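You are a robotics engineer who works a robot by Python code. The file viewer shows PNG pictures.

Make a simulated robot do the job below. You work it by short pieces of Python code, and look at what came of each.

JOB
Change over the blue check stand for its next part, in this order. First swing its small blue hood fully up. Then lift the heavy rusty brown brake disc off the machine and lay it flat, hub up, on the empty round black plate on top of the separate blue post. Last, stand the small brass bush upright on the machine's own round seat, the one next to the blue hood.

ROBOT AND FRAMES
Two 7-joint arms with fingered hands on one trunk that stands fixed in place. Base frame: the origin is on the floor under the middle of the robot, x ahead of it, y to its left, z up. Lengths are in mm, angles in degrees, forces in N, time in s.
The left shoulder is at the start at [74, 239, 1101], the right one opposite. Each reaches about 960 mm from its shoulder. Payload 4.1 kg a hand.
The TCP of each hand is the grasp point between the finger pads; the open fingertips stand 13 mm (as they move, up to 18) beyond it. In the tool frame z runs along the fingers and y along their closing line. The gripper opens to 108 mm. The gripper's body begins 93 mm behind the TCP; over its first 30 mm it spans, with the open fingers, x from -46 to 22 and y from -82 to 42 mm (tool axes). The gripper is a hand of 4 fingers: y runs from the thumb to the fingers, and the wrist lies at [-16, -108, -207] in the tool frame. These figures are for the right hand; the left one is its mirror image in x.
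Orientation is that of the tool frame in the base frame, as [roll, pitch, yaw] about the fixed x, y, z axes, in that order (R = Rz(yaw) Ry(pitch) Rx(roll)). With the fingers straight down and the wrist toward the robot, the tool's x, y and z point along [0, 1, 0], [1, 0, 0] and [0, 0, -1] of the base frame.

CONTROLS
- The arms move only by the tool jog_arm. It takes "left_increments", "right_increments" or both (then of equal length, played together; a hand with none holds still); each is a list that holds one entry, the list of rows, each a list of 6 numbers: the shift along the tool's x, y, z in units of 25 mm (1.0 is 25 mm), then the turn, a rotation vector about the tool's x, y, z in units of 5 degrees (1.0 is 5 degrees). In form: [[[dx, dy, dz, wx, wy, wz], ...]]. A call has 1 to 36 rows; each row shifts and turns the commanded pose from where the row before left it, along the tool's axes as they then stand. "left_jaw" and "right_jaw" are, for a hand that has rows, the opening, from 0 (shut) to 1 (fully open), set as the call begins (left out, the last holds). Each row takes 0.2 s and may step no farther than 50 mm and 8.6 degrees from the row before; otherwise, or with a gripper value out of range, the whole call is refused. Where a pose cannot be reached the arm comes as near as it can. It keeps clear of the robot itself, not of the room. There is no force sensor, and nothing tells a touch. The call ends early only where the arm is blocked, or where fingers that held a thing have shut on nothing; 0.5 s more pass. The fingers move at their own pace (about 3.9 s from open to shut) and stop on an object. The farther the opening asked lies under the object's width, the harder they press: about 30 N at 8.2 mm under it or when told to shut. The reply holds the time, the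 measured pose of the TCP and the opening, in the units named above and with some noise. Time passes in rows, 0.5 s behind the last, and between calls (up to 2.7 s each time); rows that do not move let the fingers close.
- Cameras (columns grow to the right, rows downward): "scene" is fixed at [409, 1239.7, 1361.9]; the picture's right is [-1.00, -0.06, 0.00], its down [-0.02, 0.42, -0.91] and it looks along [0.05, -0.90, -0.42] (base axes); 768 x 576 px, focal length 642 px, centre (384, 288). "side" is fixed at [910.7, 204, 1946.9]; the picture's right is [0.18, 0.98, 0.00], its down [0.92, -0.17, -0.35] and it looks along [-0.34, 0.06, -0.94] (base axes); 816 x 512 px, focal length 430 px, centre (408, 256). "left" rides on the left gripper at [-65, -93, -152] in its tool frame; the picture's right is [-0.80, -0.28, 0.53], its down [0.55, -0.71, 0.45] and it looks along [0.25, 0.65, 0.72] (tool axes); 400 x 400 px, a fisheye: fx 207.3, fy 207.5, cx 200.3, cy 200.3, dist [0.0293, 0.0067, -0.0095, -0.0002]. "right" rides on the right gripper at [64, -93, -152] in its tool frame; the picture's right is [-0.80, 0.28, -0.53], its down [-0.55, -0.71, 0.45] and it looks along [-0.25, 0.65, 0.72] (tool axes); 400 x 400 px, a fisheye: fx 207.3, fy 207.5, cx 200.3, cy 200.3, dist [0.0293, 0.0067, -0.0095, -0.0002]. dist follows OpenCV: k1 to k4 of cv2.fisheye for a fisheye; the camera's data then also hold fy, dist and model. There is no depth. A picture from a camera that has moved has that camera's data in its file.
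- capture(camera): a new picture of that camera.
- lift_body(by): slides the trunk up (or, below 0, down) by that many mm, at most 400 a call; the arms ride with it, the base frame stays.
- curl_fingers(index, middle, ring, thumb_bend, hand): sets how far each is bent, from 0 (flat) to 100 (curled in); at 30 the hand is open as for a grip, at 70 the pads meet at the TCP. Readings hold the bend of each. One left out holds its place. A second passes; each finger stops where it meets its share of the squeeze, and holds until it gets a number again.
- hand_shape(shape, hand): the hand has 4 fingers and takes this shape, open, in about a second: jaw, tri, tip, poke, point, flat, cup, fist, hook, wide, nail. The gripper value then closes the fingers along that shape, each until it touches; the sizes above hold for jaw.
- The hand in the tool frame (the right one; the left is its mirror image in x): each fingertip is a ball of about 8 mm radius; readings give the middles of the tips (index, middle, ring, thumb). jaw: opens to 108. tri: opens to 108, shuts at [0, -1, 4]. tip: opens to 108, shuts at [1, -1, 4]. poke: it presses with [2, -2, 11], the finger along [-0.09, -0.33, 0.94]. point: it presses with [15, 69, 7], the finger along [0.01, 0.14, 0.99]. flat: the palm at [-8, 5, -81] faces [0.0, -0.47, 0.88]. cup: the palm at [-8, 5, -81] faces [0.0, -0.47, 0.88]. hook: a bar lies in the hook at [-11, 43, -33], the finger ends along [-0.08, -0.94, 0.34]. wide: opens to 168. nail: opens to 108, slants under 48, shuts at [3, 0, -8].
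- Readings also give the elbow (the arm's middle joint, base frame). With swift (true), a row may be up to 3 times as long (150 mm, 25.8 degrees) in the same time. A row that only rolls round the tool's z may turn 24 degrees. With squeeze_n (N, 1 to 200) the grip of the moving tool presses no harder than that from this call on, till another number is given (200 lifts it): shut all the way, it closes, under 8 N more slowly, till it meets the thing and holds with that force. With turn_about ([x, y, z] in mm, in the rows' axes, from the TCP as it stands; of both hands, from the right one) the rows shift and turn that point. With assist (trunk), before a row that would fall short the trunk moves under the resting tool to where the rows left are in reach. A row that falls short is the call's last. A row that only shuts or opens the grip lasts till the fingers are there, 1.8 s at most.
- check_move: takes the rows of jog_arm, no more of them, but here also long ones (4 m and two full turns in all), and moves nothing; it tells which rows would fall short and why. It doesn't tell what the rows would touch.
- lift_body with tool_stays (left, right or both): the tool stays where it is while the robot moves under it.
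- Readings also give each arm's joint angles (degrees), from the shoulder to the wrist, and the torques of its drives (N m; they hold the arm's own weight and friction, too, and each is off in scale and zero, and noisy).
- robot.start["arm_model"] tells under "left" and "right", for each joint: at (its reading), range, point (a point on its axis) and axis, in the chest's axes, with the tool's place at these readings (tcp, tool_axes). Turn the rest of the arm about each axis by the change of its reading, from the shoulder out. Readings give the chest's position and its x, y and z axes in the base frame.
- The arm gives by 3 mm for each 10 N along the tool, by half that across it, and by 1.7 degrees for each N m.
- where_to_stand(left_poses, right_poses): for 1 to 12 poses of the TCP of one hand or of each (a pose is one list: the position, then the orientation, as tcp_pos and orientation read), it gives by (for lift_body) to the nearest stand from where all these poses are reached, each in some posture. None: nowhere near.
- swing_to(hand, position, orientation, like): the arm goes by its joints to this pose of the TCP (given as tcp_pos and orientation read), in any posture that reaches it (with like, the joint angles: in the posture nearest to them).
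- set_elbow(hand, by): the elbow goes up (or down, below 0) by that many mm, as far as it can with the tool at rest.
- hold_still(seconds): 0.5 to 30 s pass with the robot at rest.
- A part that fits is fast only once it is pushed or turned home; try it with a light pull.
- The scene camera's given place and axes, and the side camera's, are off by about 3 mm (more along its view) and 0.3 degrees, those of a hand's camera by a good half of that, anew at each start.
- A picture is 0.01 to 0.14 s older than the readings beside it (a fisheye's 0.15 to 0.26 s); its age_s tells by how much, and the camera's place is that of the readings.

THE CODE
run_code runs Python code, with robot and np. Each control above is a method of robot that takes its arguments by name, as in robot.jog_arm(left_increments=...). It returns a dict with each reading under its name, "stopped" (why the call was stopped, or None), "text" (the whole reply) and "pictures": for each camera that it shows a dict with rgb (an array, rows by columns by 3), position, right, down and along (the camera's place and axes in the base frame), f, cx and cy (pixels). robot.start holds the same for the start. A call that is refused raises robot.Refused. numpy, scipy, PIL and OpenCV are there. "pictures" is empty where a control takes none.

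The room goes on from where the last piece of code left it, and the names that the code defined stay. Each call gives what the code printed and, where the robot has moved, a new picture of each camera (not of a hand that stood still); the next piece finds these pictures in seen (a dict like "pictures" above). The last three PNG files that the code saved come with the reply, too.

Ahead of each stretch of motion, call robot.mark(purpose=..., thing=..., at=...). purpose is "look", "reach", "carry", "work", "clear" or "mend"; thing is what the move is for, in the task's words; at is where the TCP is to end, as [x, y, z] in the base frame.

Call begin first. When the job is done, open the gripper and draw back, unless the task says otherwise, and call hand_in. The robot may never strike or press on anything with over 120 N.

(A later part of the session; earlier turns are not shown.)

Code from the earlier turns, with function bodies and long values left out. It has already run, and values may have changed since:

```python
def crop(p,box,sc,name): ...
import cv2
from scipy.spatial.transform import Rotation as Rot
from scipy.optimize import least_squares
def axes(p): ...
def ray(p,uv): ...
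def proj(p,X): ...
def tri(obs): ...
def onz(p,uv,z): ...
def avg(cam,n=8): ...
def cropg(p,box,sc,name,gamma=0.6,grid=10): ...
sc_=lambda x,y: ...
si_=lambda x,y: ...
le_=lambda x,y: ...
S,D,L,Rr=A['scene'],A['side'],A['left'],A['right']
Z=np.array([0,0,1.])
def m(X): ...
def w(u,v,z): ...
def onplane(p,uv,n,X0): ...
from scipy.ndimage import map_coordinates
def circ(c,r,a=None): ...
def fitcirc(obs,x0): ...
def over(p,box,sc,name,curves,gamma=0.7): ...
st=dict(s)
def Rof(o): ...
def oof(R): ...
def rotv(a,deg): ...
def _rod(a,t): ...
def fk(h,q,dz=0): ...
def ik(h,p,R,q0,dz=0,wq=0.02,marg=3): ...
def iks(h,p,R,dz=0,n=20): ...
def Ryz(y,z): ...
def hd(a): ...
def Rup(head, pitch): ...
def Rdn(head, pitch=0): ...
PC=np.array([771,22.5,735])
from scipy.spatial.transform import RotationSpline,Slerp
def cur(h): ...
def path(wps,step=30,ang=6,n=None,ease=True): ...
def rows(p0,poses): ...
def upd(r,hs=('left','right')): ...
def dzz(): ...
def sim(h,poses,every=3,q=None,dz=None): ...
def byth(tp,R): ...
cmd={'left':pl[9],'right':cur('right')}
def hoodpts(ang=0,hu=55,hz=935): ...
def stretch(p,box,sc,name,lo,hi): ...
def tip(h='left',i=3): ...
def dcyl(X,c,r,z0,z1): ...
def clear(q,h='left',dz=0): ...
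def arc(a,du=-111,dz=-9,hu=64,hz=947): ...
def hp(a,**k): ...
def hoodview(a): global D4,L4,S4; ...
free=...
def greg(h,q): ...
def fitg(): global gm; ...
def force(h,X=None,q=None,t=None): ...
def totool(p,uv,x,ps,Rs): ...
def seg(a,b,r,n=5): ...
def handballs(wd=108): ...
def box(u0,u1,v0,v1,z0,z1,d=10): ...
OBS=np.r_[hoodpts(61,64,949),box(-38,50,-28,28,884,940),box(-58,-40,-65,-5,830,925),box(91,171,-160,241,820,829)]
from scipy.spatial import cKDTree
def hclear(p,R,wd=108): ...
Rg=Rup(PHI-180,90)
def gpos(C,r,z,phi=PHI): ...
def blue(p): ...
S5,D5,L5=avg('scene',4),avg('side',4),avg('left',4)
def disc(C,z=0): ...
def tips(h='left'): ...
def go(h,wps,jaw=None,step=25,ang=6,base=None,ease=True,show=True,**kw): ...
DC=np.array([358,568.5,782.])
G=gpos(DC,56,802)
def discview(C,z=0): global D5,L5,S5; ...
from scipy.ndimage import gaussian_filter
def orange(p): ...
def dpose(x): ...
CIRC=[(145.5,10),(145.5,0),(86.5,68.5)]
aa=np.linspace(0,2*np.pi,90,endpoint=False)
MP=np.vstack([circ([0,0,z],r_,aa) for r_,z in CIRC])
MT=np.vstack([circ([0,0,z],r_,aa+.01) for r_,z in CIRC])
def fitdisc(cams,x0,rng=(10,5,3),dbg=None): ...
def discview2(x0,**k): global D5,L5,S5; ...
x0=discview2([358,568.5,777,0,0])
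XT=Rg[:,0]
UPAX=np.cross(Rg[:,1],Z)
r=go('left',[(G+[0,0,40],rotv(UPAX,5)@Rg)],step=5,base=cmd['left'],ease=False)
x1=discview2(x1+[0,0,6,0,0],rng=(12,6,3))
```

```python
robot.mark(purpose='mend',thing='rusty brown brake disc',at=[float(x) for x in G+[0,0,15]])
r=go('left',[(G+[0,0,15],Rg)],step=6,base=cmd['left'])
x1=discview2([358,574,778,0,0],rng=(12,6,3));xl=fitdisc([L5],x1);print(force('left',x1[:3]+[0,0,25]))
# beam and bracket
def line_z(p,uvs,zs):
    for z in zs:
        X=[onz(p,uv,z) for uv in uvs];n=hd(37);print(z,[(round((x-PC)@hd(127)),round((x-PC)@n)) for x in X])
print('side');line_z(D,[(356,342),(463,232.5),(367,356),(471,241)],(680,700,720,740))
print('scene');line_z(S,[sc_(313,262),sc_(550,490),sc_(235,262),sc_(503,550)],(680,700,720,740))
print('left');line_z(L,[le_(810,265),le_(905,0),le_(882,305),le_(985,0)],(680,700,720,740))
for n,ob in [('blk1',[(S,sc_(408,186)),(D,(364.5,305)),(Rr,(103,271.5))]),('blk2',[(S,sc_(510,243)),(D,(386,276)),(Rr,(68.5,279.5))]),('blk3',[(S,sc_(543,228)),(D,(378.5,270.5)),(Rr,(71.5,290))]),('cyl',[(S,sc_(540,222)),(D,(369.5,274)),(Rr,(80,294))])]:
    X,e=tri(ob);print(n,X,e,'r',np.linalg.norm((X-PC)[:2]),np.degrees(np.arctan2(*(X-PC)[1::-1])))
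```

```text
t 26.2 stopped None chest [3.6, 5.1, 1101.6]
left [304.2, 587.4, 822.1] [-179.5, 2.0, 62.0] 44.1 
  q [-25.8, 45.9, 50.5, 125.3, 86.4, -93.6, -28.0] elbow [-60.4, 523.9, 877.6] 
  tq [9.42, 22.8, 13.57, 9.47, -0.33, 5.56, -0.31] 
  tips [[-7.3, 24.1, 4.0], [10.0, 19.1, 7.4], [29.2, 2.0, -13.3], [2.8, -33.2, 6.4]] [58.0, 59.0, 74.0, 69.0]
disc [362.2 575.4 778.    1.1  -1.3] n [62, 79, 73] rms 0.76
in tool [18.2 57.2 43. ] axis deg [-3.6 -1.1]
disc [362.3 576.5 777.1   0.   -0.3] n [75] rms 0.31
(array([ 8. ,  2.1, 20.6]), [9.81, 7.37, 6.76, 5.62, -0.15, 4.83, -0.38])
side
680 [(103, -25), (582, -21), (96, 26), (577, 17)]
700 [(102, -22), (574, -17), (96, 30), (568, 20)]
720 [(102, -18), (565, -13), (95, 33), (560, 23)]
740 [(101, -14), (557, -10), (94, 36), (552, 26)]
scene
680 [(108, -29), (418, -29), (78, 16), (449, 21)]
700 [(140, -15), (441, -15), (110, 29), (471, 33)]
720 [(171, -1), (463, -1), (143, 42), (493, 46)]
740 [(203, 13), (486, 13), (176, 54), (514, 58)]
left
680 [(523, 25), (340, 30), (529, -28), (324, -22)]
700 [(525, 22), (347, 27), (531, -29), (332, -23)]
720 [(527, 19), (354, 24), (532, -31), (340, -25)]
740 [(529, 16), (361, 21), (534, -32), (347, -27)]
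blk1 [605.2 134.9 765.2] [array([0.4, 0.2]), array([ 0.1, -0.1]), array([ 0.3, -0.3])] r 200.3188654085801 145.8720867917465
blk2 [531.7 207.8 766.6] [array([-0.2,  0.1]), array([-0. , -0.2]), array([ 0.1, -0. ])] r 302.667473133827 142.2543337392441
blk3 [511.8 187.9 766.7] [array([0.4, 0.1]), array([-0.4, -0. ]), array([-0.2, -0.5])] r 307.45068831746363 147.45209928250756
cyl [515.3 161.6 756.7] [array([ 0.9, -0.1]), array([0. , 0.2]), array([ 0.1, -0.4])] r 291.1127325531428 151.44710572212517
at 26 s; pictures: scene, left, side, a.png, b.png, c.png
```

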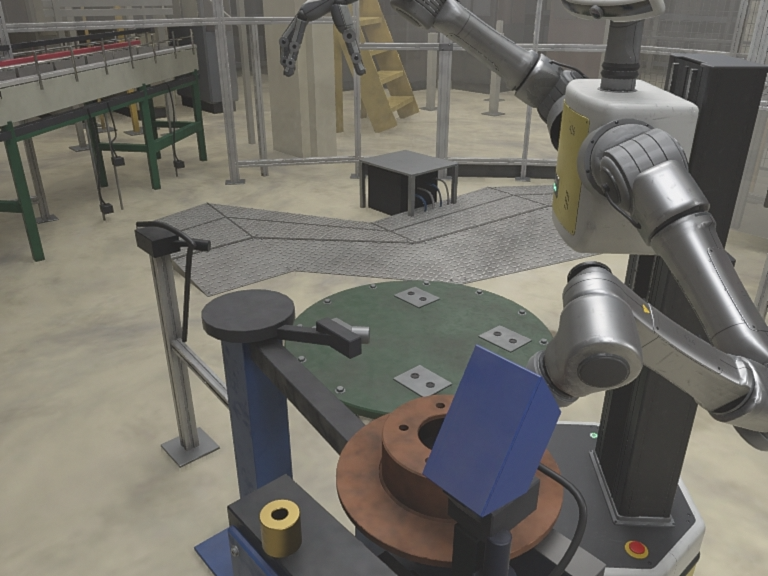

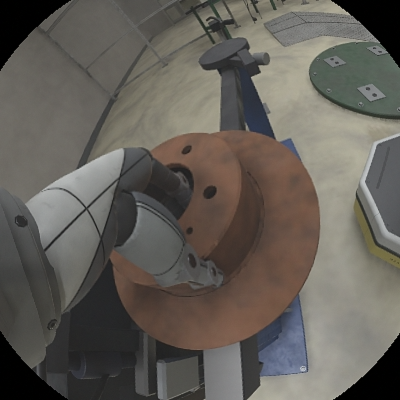

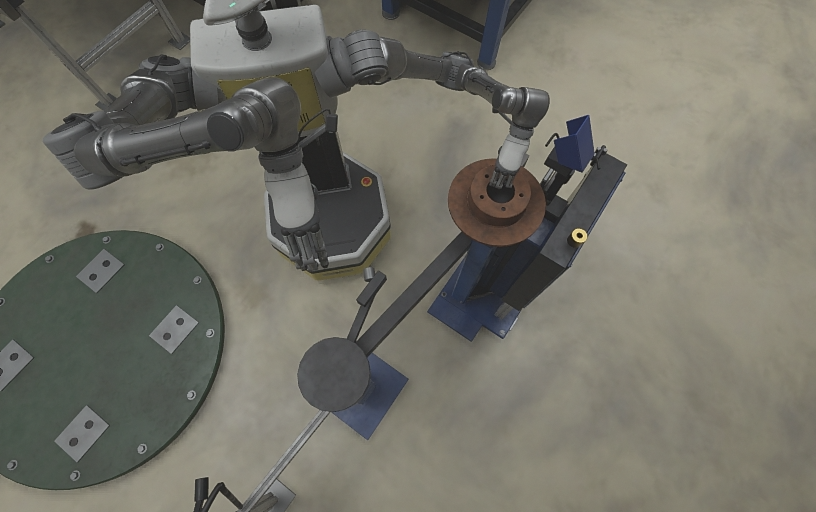

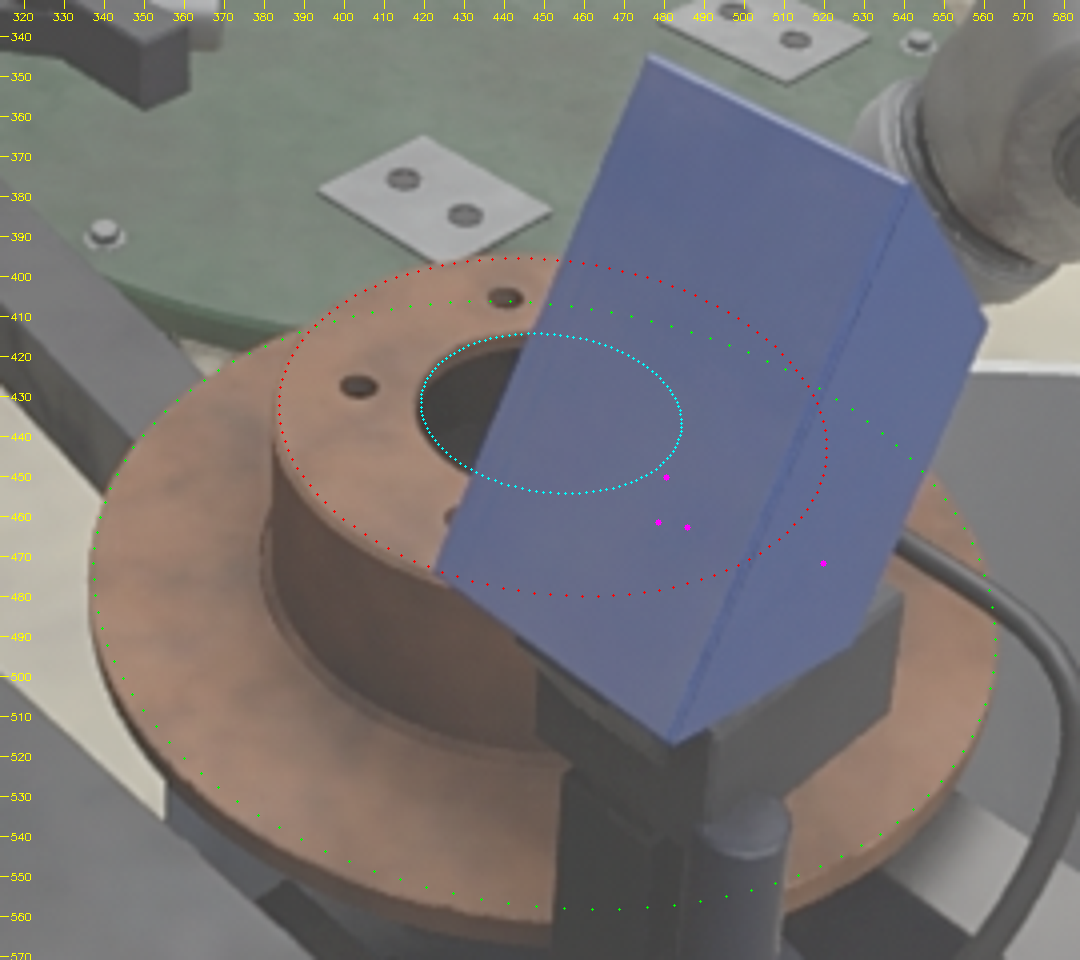

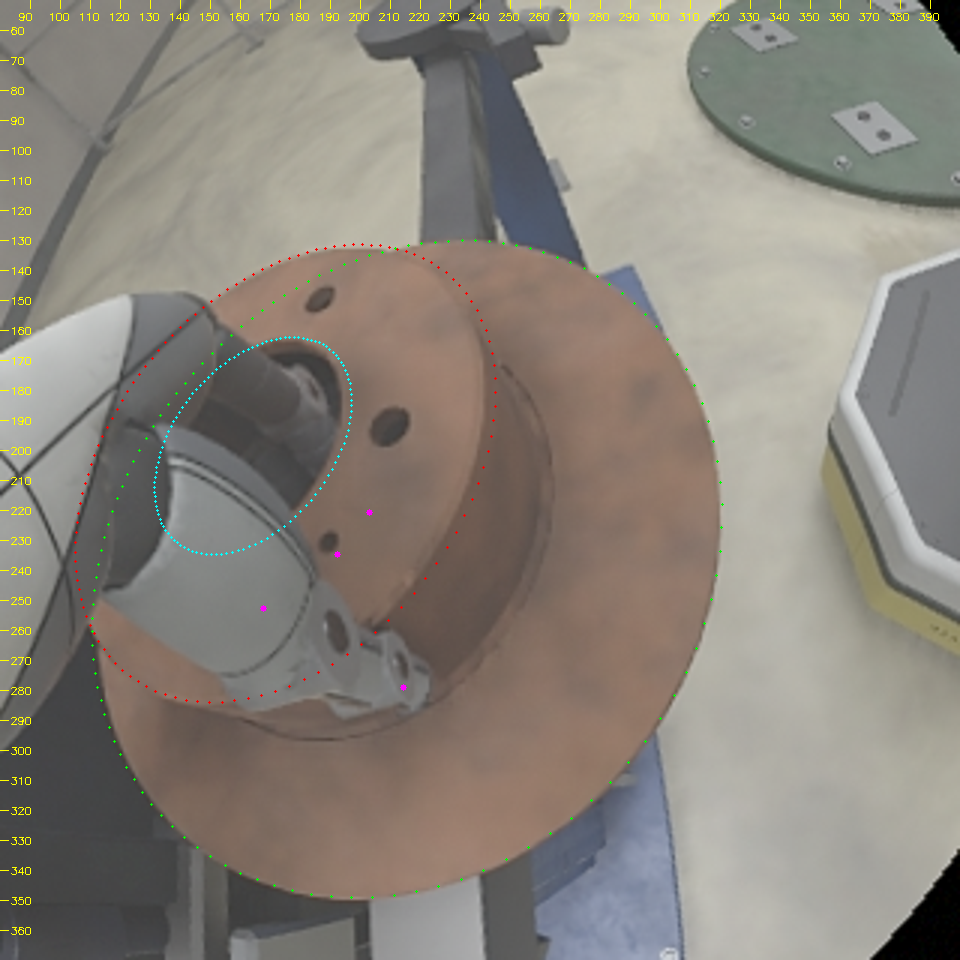

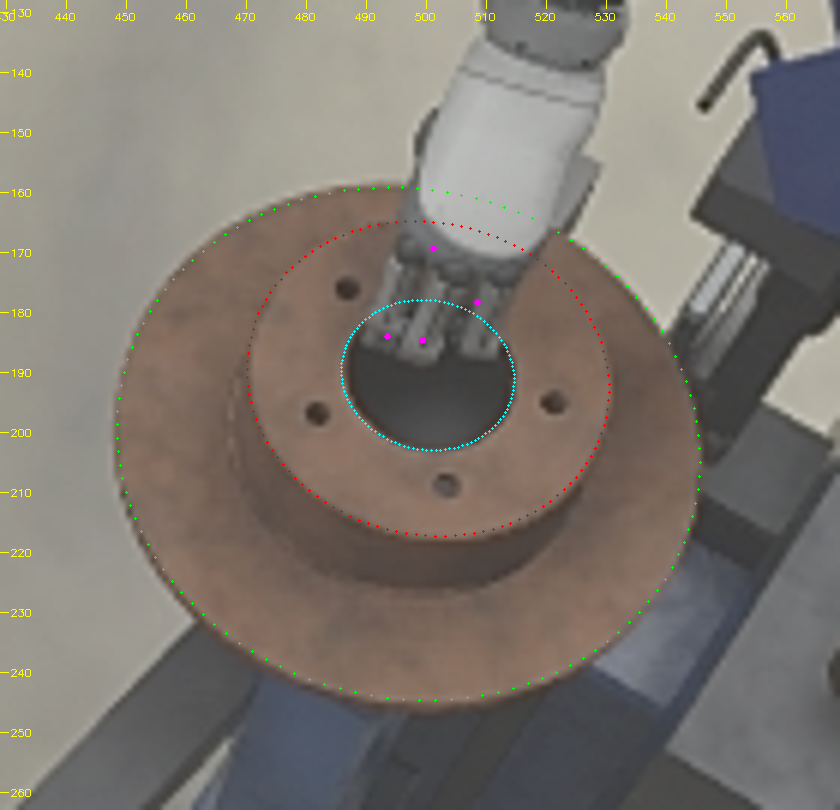

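```python
DC=np.array([362.3,576,782.])
for n,ob in [('railend',[(S,(176,345)),(D,(243,505))]),('cam',[(S,(200,244)),(D,(201,488)),(L,(362,73))])]:
    X,e=tri(ob);print(n,X,e)
def rpose(C,ang,r,z,yaw=22,pitch=10):
    R=Rdn(ang+180-yaw,pitch);p=np.r_[(C+r*hd(ang))[:2],z]+9*R[:,0];return p,R
def lpose(C,phi,z,bx=8,by=47):
    R=Rup(phi-180,90);return np.r_[(C-R@[bx,by,0])[:2],z],R
for phi in (130,135,140,145,150):print(phi,hclear(*lpose(DC,phi,803),80),hclear(*lpose(DC,phi,880),80),hclear(*lpose(DC+40*hd(-60),phi,880),80))
pr0=cur('right')
for ang,dz in [(-50,0),(-50,-130),(-58,0),(-58,-130)]:
    print('----',ang,dz)
    g=rpose(DC,ang,124,782)
    pre=(g[0]-70*g[1][:,2],g[1])
    Rm=Slerp([0,1],Rot.from_matrix([pr0[1],g[1]]))(0.7).as_matrix()
    pr=path([pr0,(np.array([500,300,960.]),Rm),pre],step=32,ang=6.5)+path([pre,g],20)
    q=sim('right',pr,6,dz=dz)
    if dz==0: print(robot.check_move(right_increments=[rows(pr0,pr)])['text'])
```

```text
railend [1092.  -343.5  422.8] [array([ 4.3, -1. ]), array([1.9, 3.6])]
cam [ 991.6 -331.3  740.6] [array([-0.3, -0. ]), array([1.6, 0.7]), array([ 0.9, -0.2])]
130 -26.851690936953318 -5.214369344895587 13.038477557611571
135 -16.497113669521625 3.099283480961269 23.571534077689307
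140 -4.439116488869473 11.752774493856485 34.078127209238104
145 8.47204634803559 20.559134018898376 43.00575739134818
150 21.800347235225615 29.40908169958047 51.66752638812632
---- -50 0
0 [ 574.2  100.2 1224. ] [ 118.7   30.4  -63.2   71.5  -97.9   99.2 -112.6] 0.0 elb [ 416. -229. 1334.] wr [ 471.4   82.7 1433.5]
6 [ 531.8  203.  1090.4] [105.3  18.4 -61.4  68.3 -89.1  94.5 -79.4] 0.0 elb [ 457.8 -177.9 1230.7] wr [ 510.6  138.8 1314.5]
12 [497.2 310.  946.4] [ 86.7   6.6 -61.8  65.1 -88.4  76.5 -56. ] 0.0 elb [ 464.1 -141.2 1084.6] wr [ 528.3  179.9 1138.4]
18 [473. 412. 803.] [ 68.9  -9.2 -63.2  47.6 -89.4  56.8 -54.6] 0.0 elb [404.7 -79.2 954.7] wr [515.  233.7 948.7]
24 [452.3 478.3 783. ] [ 77.1 -20.  -80.2  29.4 -63.5  47.1 -63.9] 0.1 elb [372.3  -6.5 984.1] wr [494.  297.3 925.5]
25 [450.6 483.8 782. ] [ 82.9 -20.  -97.3  30.3 -40.1  41.7 -68.3] 0.1 elb [ 375.9    0.1 1004.8] wr [492.2 302.7 924.5]
right hand would fall short: row 24, 25, 26 (row 24: the arm would meet the robot's body; short by 8.0 mm and 0.0 degrees; the last pose is in reach with the trunk moved by -100.0 mm; with assist the robot looks for a place from which the rows are in reach)
right fingertips at the last pose, as now bent (base frame): [[461.0, 478.0, 723.0], [443.0, 472.0, 722.0], [427.0, 463.0, 722.0], [439.0, 492.0, 843.0]]
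---- -50 -130
0 [ 574.2  100.2 1224. ] [ 130.3   26.   -61.5   47.   -96.3  104.9 -129.1] 0.0 elb [ 369.6 -181.8 1260.9] wr [ 471.3   82.7 1433.5]
6 [ 531.8  203.  1090.4] [116.7  17.1 -56.7  52.  -84.9 103.7 -88.3] 0.0 elb [ 424.4 -148.  1171.4] wr [ 510.6  138.8 1314.5]
12 [497.2 310.  946.4] [ 97.7   7.8 -55.1  60.3 -81.9  85.3 -55.4] 0.0 elb [ 460.2 -127.2 1032.6] wr [ 528.3  179.9 1138.4]
18 [473. 412. 803.] [ 80.2  -5.  -58.5  55.4 -86.2  63.4 -43.7] 0.0 elb [434.4 -83.9 896.4] wr [515.  233.7 948.7]
24 [452.3 478.3 783. ] [ 82.4 -15.9 -58.   41.1 -85.7  59.8 -47.7] 0.0 elb [398.1 -19.  897. ] wr [494.1 297.4 925.5]
25 [450.6 483.8 782. ] [ 82.8 -16.9 -57.9  39.5 -85.6  59.6 -48.3] 0.0 elb [394.2 -13.1 898.1] wr [492.3 302.9 924.5]
---- -58 0
0 [ 575.1  100.3 1224.5] [ 118.7   30.3  -63.3   71.3  -97.9   99.2 -112.6] 0.0 elb [ 415.9 -228.8 1334.2] wr [ 471.9   82.7 1433.8]
6 [ 539.6  202.6 1096.1] [105.7  18.9 -61.4  68.5 -90.3  94.  -77.4] 0.0 elb [ 456.9 -179.9 1234.9] wr [ 509.7  136.8 1318.7]
12 [497.7 305.2 952.4] [ 87.1   8.5 -62.   70.1 -91.6  75.2 -47.6] 0.0 elb [ 467.2 -152.2 1090.2] wr [ 511.3  172.1 1144.4]
18 [451.8 398.9 803.5] [ 67.2  -4.4 -66.5  62.1 -99.1  52.1 -34.2] 0.0 elb [ 414.2 -110.8  946.1] wr [468.7 216.6 949.2]
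24 [437.9 466.7 783. ] [ 67.8 -16.3 -65.3  45.3 -98.   48.5 -40.2] 0.0 elb [377.  -40.4 945.5] wr [454.  281.8 925.5]
25 [436.9 472.4 782. ] [ 68.  -17.4 -65.   43.6 -97.7  48.3 -41. ] 0.0 elb [373.2 -34.  946.7] wr [453.  287.4 924.5]
every row is in reach
right fingertips at the last pose, as now bent (base frame): [[446.0, 466.0, 723.0], [427.0, 463.0, 722.0], [410.0, 456.0, 722.0], [427.0, 482.0, 843.0]]
---- -58 -130
0 [ 575.1  100.3 1224.5] [ 130.3   26.   -61.5   46.8  -96.4  104.8 -129.1] 0.0 elb [ 369.4 -181.4 1261. ] wr [ 471.9   82.7 1433.8]
6 [ 539.6  202.6 1096.1] [117.3  17.5 -56.8  51.8 -86.  103.  -86.7] 0.0 elb [ 422.8 -149.6 1175.3] wr [ 509.7  136.8 1318.7]
12 [497.7 305.2 952.4] [ 98.1   9.8 -55.2  65.  -84.3  83.8 -47.8] 0.0 elb [ 462.5 -138.7 1038.9] wr [ 511.3  172.1 1144.4]
18 [451.8 398.9 803.5] [ 79.2  -1.  -61.   68.7 -94.4  59.2 -24.8] 0.0 elb [ 444.1 -109.8  894.4] wr [468.7 216.6 949.2]
24 [437.9 466.7 783. ] [ 80.6 -11.5 -61.   55.  -94.8  55.5 -28. ] 0.0 elb [413.1 -45.6 890. ] wr [454.  281.8 925.5]
25 [436.9 472.4 782. ] [ 80.9 -12.5 -60.9  53.6 -94.7  55.3 -28.5] 0.0 elb [409.8 -39.8 890.7] wr [453.  287.4 924.5]
at 26 s; pictures: scene, side
```

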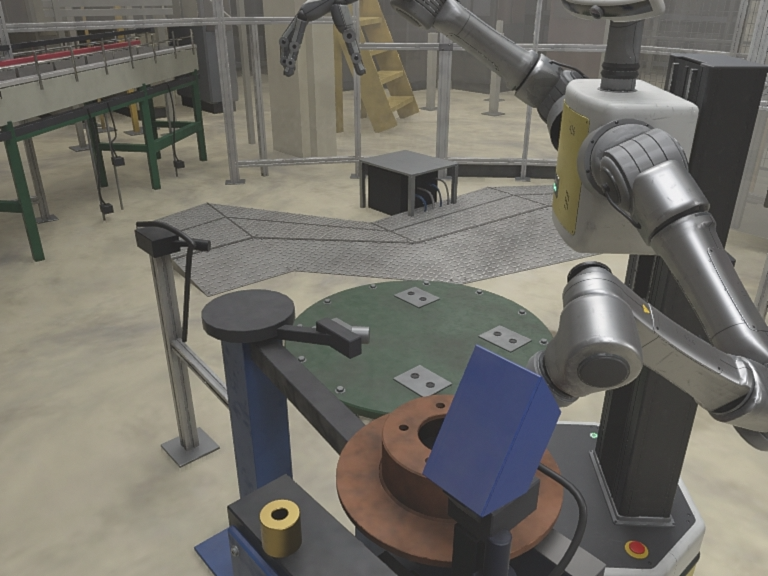

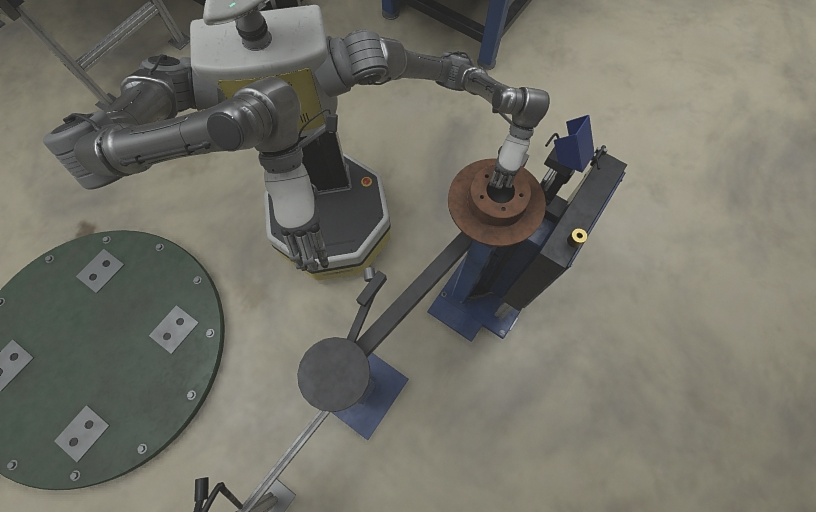

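```python
PC=np.array([771,22.5,735.])
BR=np.array([[x,y,z] for (x,y) in [(605,135),(585,115),(570,170),(550,150),(532,208),(512,188),(500,160),(530,160),(515,145),(640,115),(680,90)] for z in (740,770)])
KD2=cKDTree(np.r_[BR,circ([771,22,730],99),circ([358,568,777],100),OBS])
def armclear(h,q,dz):
    pts=fk(h,q,dz)[2];t=np.linspace(0,1,12)[:,None]
    X=np.r_[pts[1]*(1-t)+pts[3]*t,pts[3]*(1-t)+pts[5]*t];return KD2.query(X)[0].min()
def attach(dp,C0,g): return [(c+Q@(g[0]-C0),Q@g[1]) for c,Q in dp]
I=np.eye(3)
for ang,dz,turn in [(-56,0,-35),(-49,-110,-35),(-49,-110,-22)]:
    print('-----',ang,dz,turn)
    gl=lpose(DC,150,803);gr=rpose(DC,ang,124,782,yaw=27)
    ql=np.array(st['left_joint angles'])
    for d in np.linspace(0,dz,8): ql,e=ik('left',*gl,ql,d)
    qr,e=ik('right',*gr,[80,-12,-60,53,-90,55,-35],dz);print(e)
    dp=path([(DC,I),(DC+[3,-4,45],I),(DC+[45,-55,90],rotv(Z,turn*.1)),(np.r_[600,290,875],rotv(Z,turn*.6)),(np.r_[PC[:2],830],rotv(Z,turn))],step=30)+[(PC,rotv(Z,turn))]
    for i,(a,b) in enumerate(zip(attach(dp,DC,gl),attach(dp,DC,gr))):
        ql,e1=ik('left',*a,ql,dz);qr,e2=ik('right',*b,qr,dz)
        B=handballs(10)*[-1,1,1,1];hc=(KD2.query(B[:,:3]@b[1].T+b[0])[0]-B[:,3]).min()
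        if i%4==0 or i==len(dp)-1:print(i,ql.round(),round(e1),fk('left',ql,dz)[2][3].round(),round(armclear('left',ql,dz)),'|',qr.round(),round(e2),fk('right',qr,dz)[2][3].round(),round(armclear('right',qr,dz)),round(hc))
```

```text
----- -56 0 -35
0.001835831120400014
0 [-24.  47.  48. 123.  85. -92. -32.] 0 [-49. 528. 874.] 93 | [ 71. -16. -68.  46. -97.  46. -34.] 0 [383. -36. 961.] 191 0
4 [-18.  55.  47. 128.  91. -95. -19.] 0 [ -2. 566. 909.] 125 | [ 76.  -4. -66.  62. -98.  51. -22.] 0 [432. -97. 999.] 244 101
8 [ -4.  59.  29. 130.  87. -91. -12.] 0 [ 78. 578. 918.] 150 | [  73.   10.  -65.   74. -100.   51.  -16.] 0 [ 455. -187.  998.] 247 69
12 [ 16.  58.   7. 126.  81. -90.  -7.] 0 [185. 560. 919.] 160 | [ 69.  22. -63.  79. -98.  51. -16.] 0 [ 455. -272.  997.] 259 64
16 [ 33.  50.  -9. 118.  75. -90.  -6.] 0 [284. 507. 916.] 140 | [ 65.  32. -60.  80. -94.  52. -21.] 0 [ 441. -343.  996.] 295 65
20 [ 44.  39. -20. 105.  69. -88.  -9.] 0 [359. 434. 920.] 147 | [ 61.  39. -57.  76. -89.  52. -31.] 0 [ 417. -395.  989.] 296 83
24 [ 55.  28. -29.  87.  65. -83. -16.] 0 [414. 347. 937.] 205 | [ 56.  43. -53.  68. -83.  52. -43.] 0 [ 396. -427.  978.] 307 73
27 [ 52.  22. -33.  75.  62. -73. -25.] 0 [407. 312. 907.] 166 | [ 50.  37. -51.  55. -80.  48. -58.] 0 [ 380. -406.  925.] 249 7
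----- -49 -110 -35
0.004104205485049231
0 [-23.  57.  59. 124.  96. -99. -22.] 0 [-30. 569. 818.] 93 | [ 82. -16. -59.  43. -88.  57. -42.] 0 [397. -19. 913.] 166 1
4 [-17.  68.  57. 125. 104. -97. -11.] 0 [ 18. 604. 877.] 125 | [ 85.  -5. -57.  55. -88.  62. -33.] 0 [438. -75. 949.] 223 102
8 [ -4.  77.  36. 127. 103. -86.  -6.] 0 [ 82. 618. 923.] 138 | [ 80.   9. -56.  68. -90.  62. -27.] 0 [ 465. -167.  940.] 240 71
12 [ 25.  78.   3. 124.  99. -81.  -1.] 0 [189. 605. 944.] 139 | [ 76.  20. -54.  73. -89.  64. -27.] 0 [ 469. -251.  934.] 257 65
16 [ 47.  64. -16. 117.  90. -85.   1.] 0 [302. 547. 924.] 152 | [ 72.  30. -51.  74. -87.  65. -31.] 0 [ 458. -322.  929.] 288 61
20 [ 58.  50. -27. 105.  83. -85.  -2.] 0 [384. 469. 916.] 139 | [ 68.  37. -48.  70. -83.  66. -39.] 0 [ 440. -374.  921.] 290 85
24 [ 67.  37. -35.  88.  78. -82.  -9.] 0 [440. 375. 922.] 181 | [ 64.  42. -45.  62. -80.  67. -49.] 0 [ 422. -409.  913.] 305 72
27 [ 62.  31. -40.  81.  73. -74. -15.] 0 [435. 348. 874.] 156 | [ 57.  39. -46.  54. -80.  62. -59.] 0 [ 407. -403.  863.] 249 7
----- -49 -110 -22
0.004104205485049231
0 [-23.  57.  59. 124.  96. -99. -22.] 0 [-30. 569. 818.] 93 | [ 82. -16. -59.  43. -88.  57. -42.] 0 [397. -19. 913.] 166 1
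4 [-17.  68.  57. 126. 103. -97.  -9.] 0 [ 16. 603. 877.] 127 | [ 85.  -6. -56.  53. -87.  62. -35.] 0 [436. -71. 948.] 222 102
8 [ -5.  77.  37. 129. 101. -85.  -1.] 0 [ 78. 618. 923.] 145 | [ 81.   7. -55.  62. -87.  65. -35.] 0 [ 462. -155.  938.] 235 73
12 [ 24.  80.   3. 127.  95. -79.   7.] 0 [180. 608. 951.] 144 | [ 77.  17. -52.  64. -84.  67. -40.] 0 [ 469. -230.  932.] 256 66
16 [ 46.  66. -17. 121.  85. -84.  12.] 0 [296. 552. 927.] 149 | [ 74.  25. -49.  62. -81.  71. -47.] 0 [ 464. -289.  929.] 281 61
20 [ 58.  51. -29. 111.  76. -84.  12.] 0 [379. 475. 916.] 139 | [ 71.  31. -47.  54. -78.  74. -58.] 0 [ 456. -329.  927.] 283 90
24 [ 66.  38. -38.  95.  70. -81.   8.] 0 [435. 384. 916.] 171 | [ 71.  33. -45.  38. -75.  79. -73.] 0 [ 453. -344.  932.] 303 70
27 [ 60.  32. -43.  89.  63. -72.   4.] 0 [428. 359. 866.] 149 | [ 67.  28. -45.  24. -74.  76. -87.] 0 [ 450. -320.  894.] 249 7
at 26 s; pictures: none, as the robot has not moved
```

```python
gl=lpose(DC,150,803)
robot.mark(purpose='mend',thing='rusty brown brake disc',at=[float(x) for x in gl[0]])
b=cmd['left']
pl=path([b,(b[0]+[1,1,-8],b[1]),gl],n=9,ease=False)
r=robot.jog_arm(left_increments=[rows(b,pl)],left_jaw=0.84);upd(r,['left']);cmd['left']=gl
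print('want',gl[0],oof(gl[1]),force('left'))
p,R=cur('left');bt=R.T@(DC-p);print('bore in tool',bt)
if not r['stopped'] and abs(bt[0]-9)<5 and 43<bt[1]<56 and p[2]>800:
    robot.mark(purpose='reach',thing='rusty brown brake disc',at=[float(x) for x in rpose(DC,-50,124,782)[0]])
    r=robot.lift_body(by=-110,tool_stays='left');upd(r)
x1=discview2(x1,rng=(6,3));xl=fitdisc([L5],x1)
```

```text
t 28.5 stopped None chest [1.6, 2.9, 1102.4]
left [318.6, 592.6, 803.6] [179.5, 0.0, 60.5] 93.3 
  q [-24.1, 45.4, 47.4, 122.5, 83.9, -91.3, -32.4] elbow [-50.4, 521.6, 873.2] 
  tq [0.24, 14.56, 5.1, 4.04, -0.35, 0.82, -0.1] 
  tips [[-8.1, 56.7, 4.8], [10.6, 53.0, 3.2], [27.5, 56.9, 0.1], [6.5, -54.2, 2.4]] [32.0, 37.0, 34.0, 37.0]
want [317.6 592.6 803. ] [180.   0.  60.] (array([ 2.7,  0.4, -5.2]), [0.05, -1.1, -1.75, -0.2, -0.19, 0.09, -0.18])
bore in tool [ 7.1 46.  22. ]
t 30.7 stopped None chest [2.7, 2.0, 990.2]
left [318.5, 592.8, 803.9] [179.6, 0.2, 60.4] 89.8 
  q [-23.1, 55.5, 58.1, 124.4, 95.5, -97.7, -22.0] elbow [-34.0, 565.1, 813.3] 
  tq [0.06, 16.19, 4.57, 2.34, -0.34, 0.74, -0.07] 
  tips [[-7.9, 53.1, 4.2], [8.6, 52.5, 3.9], [28.6, 52.4, 0.3], [5.1, -52.6, 1.6]] [36.0, 36.0, 36.0, 38.0]
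right [577.5, 94.3, 1123.5] [-180.0, 0.0, 90.0] 108.1 
  q [119.4, 31.7, -63.2, 72.2, -98.2, 99.1, -114.6] elbow [408.8, -234.9, 1228.1] 
  tq [19.67, 10.58, 6.25, -3.19, -0.42, -0.55, -0.1] 
  tips [[9.1, 60.0, 4.5], [-9.4, 62.3, 3.9], [-28.6, 62.3, 0.0], [-6.1, -60.5, 2.0]] [30.0, 30.0, 30.0, 30.0]
disc [362.1 576.4 777.7   1.8  -1.4] n [61, 78, 75] rms 1.03
in tool [ 7.4 45.8 26.5] axis deg [-2.4  0.1]
disc [361.7 579.  777.1  -0.2  -0.3] n [78] rms 0.47
at 31 s; pictures: scene, right, left, side, a.png, b.png, c.png
```

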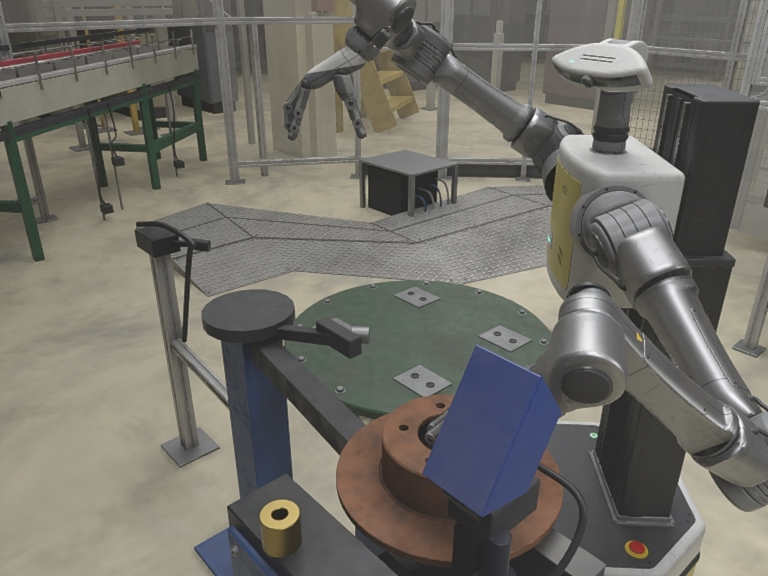

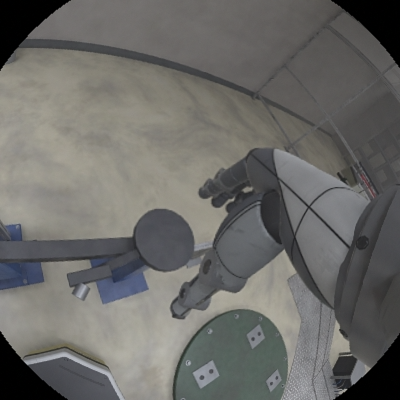

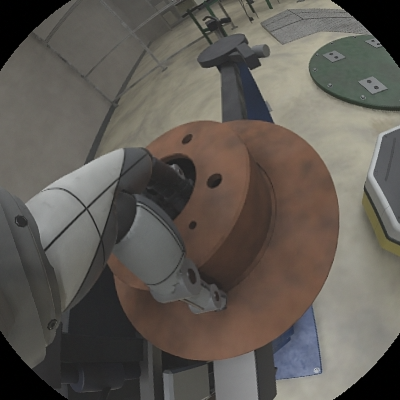

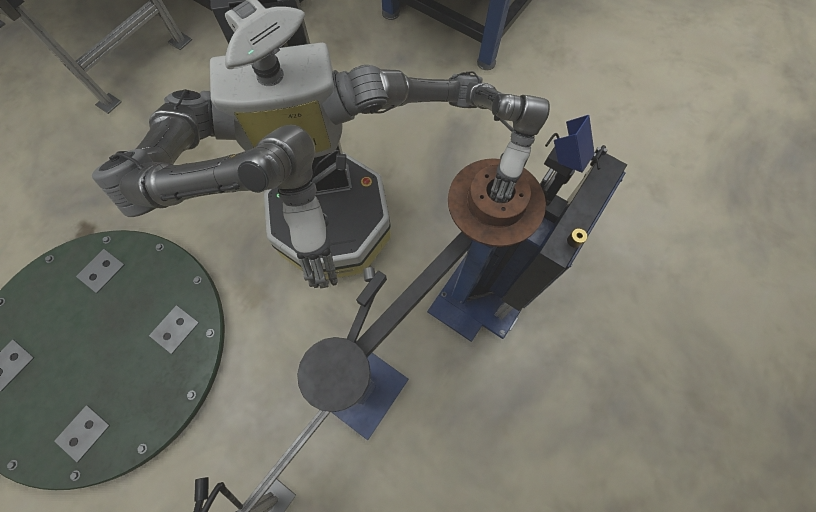

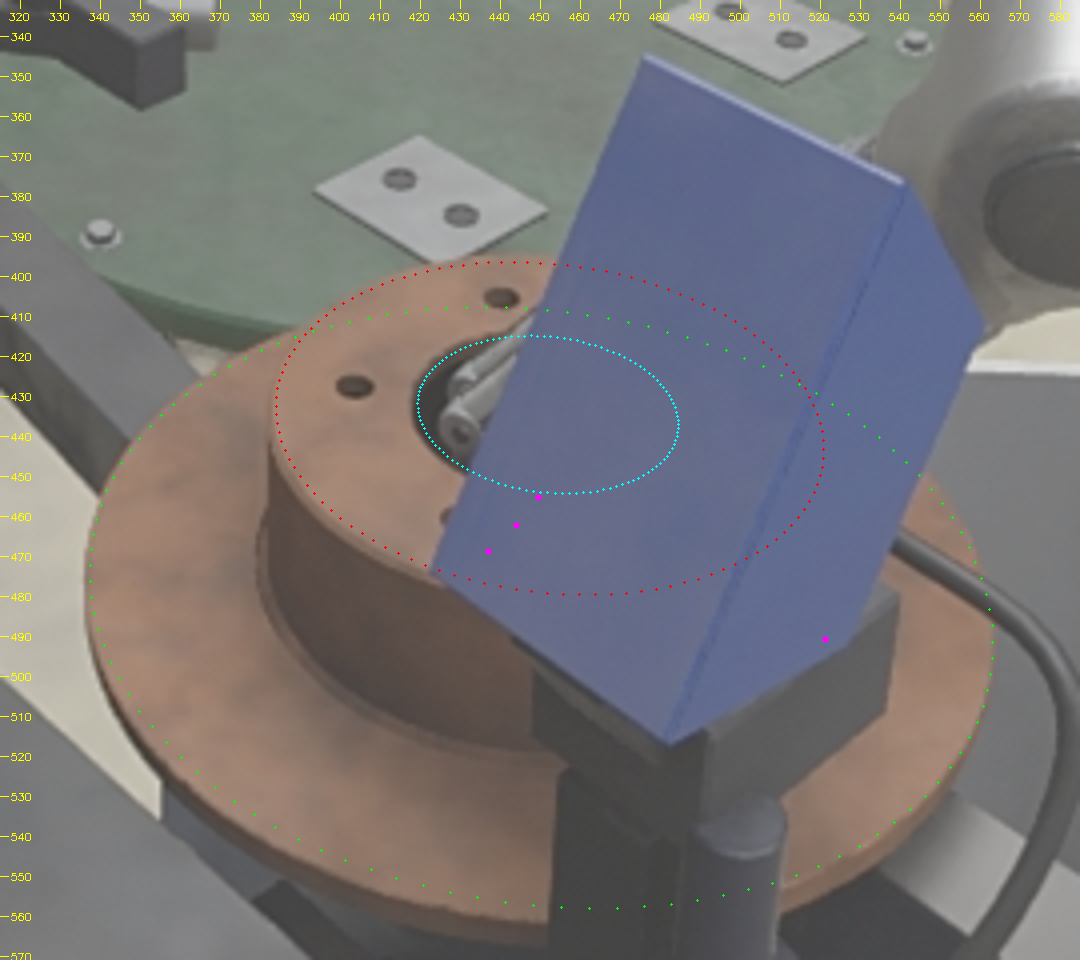

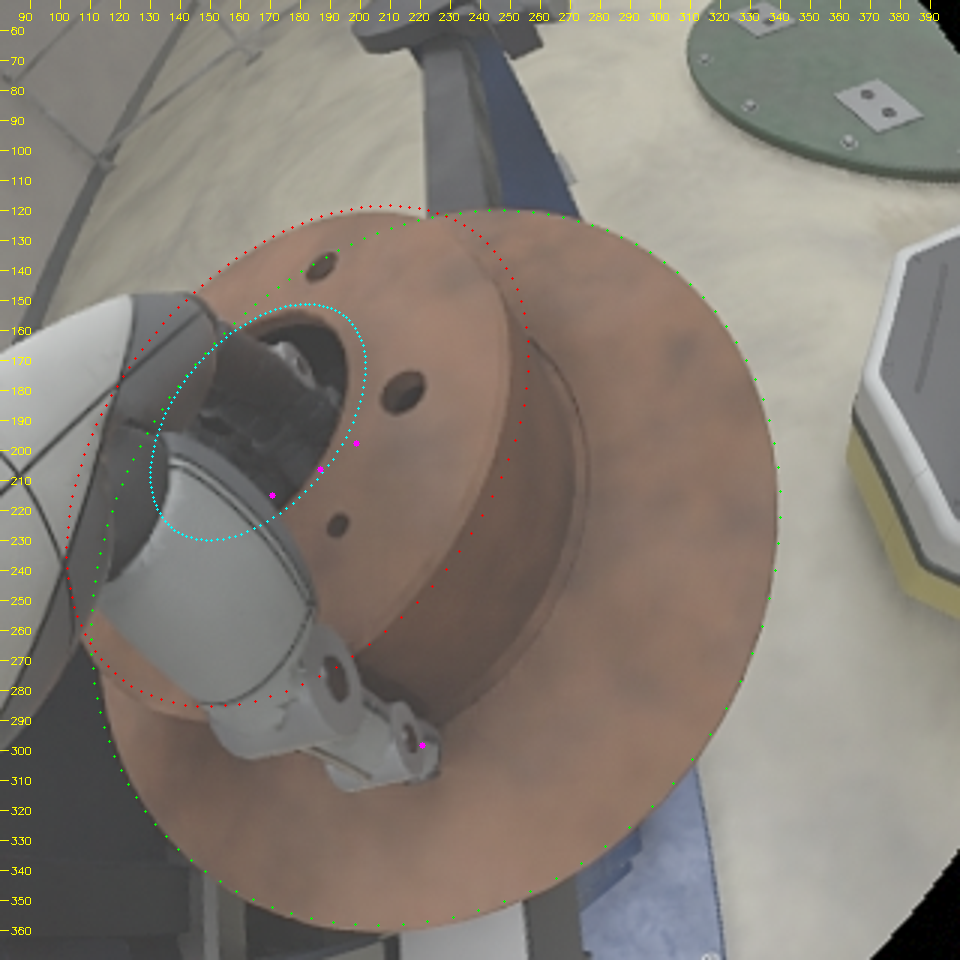

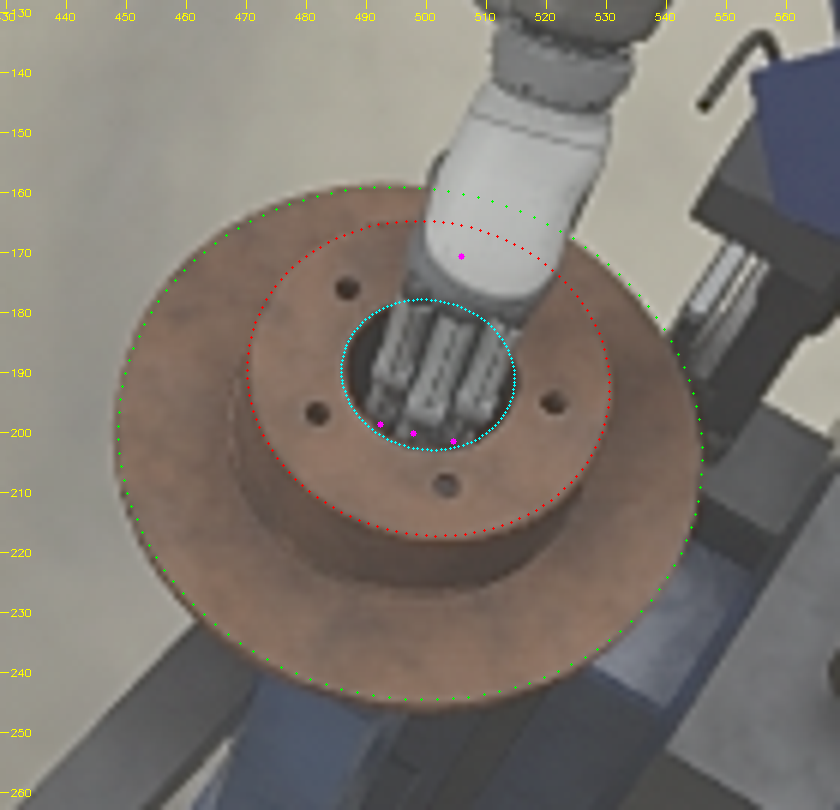

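```python
R6=avg('right',4)
free.append((st['left_joint angles'],st['left_joint torques']))
robot.mark(purpose='reach',thing='rusty brown brake disc',at=[float(x) for x in gl[0]])
r=robot.curl_fingers(index=90,middle=90,ring=90,thumb_bend=80,hand='left');upd(r,['left'])
gr=rpose(DC,-50,126,781,yaw=24)
pre=(gr[0]-65*hd(106)+[0,0,3],gr[1])
pr0=cur('right')
Rm=Slerp([0,1],Rot.from_matrix([pr0[1],gr[1]]))(0.68).as_matrix()
pr=path([pr0,(np.array([505,290,915.]),Rm),pre],step=32,ang=6.5)
ck=robot.check_move(right_increments=[rows(pr0,pr+path([pre,gr],20))])['text'];print(ck)
if 'every row is in reach' in ck:
    robot.mark(purpose='reach',thing='rusty brown brake disc',at=[float(x) for x in gr[0]])
    r=robot.jog_arm(right_increments=[rows(pr0,pr)],right_jaw=0.4);upd(r);cmd['right']=pre
    print(pre[0],oof(pre[1]),force('left'))
x1=discview2(x1,rng=(6,3));xl=fitdisc([L5],x1)
R7=avg('right',5);xr=fitdisc([R7],x1)
over(R7,(0,0,400,400),3,'c.png',[circ([*xl[:2],787],145.5),circ([358,568.5,777],99),circ([358,568.5,742],99),tips('right')],gamma=.5)
over(S5,(240,260,600,576),3,'a.png',[tips('right')])
```

```text
t 32.0 stopped None chest [-0.8, 3.8, 989.9]
left [315.5, 595.2, 806.1] [-179.6, 0.1, 60.5] 25.8 
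  q [-23.3, 56.0, 58.1, 124.2, 95.5, -98.2, -21.9] elbow [-35.4, 564.5, 812.0] 
  tq [6.19, 16.25, 0.86, 5.47, 1.92, 4.36, 0.25] 
  tips [[-6.4, 1.2, -4.2], [9.6, 37.5, 4.5], [28.1, -0.1, -11.5], [3.7, -37.6, 6.3]] [74.0, 47.0, 74.0, 34.0]
right hand would fall short: row 25 (row 25: the arm would meet the robot's body; short by 5.0 mm and 0.0 degrees; another posture of the arm reaches the last pose; with assist the robot looks for a place from which the rows are in reach)
right fingertips at the last pose, as now bent (base frame): [[462.0, 477.0, 719.0], [444.0, 472.0, 718.0], [427.0, 463.0, 719.0], [441.0, 491.0, 840.0]]
disc [365.6 573.6 778.2   1.5  -1.3] n [60, 79, 77] rms 0.89
in tool [ 6.  54.4 27.5] axis deg [-2.  -0.8]
disc [365.2 575.9 777.9  -0.1  -0.3] n [79] rms 0.45
Traceback (most recent call last):
  File "code27", line 17, in <module>
    R7=avg('right',5);xr=fitdisc([R7],x1)
                         ~~~~~~~^^^^^^^^^
  File "code21", line 31, in fitdisc
    r_=least_squares(f,x,loss='soft_l1',f_scale=.7);x=r_.x
  File "code21", line 30, in f
    c,Q=dpose(x);return np.hstack([((proj(p,MP[i]@Q.T+c)-tg)*ns).sum(1) for p,i,tg,ns in data])
                        ~~~~~~~~~^^^^^^^^^^^^^^^^^^^^^^^^^^^^^^^^^^^^^^^^^^^^^^^^^^^^^^^^^^^^^^
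ValueError: need at least one array to concatenate
at 32 s; pictures: scene, left, side, a.png, b.png, c.png
```

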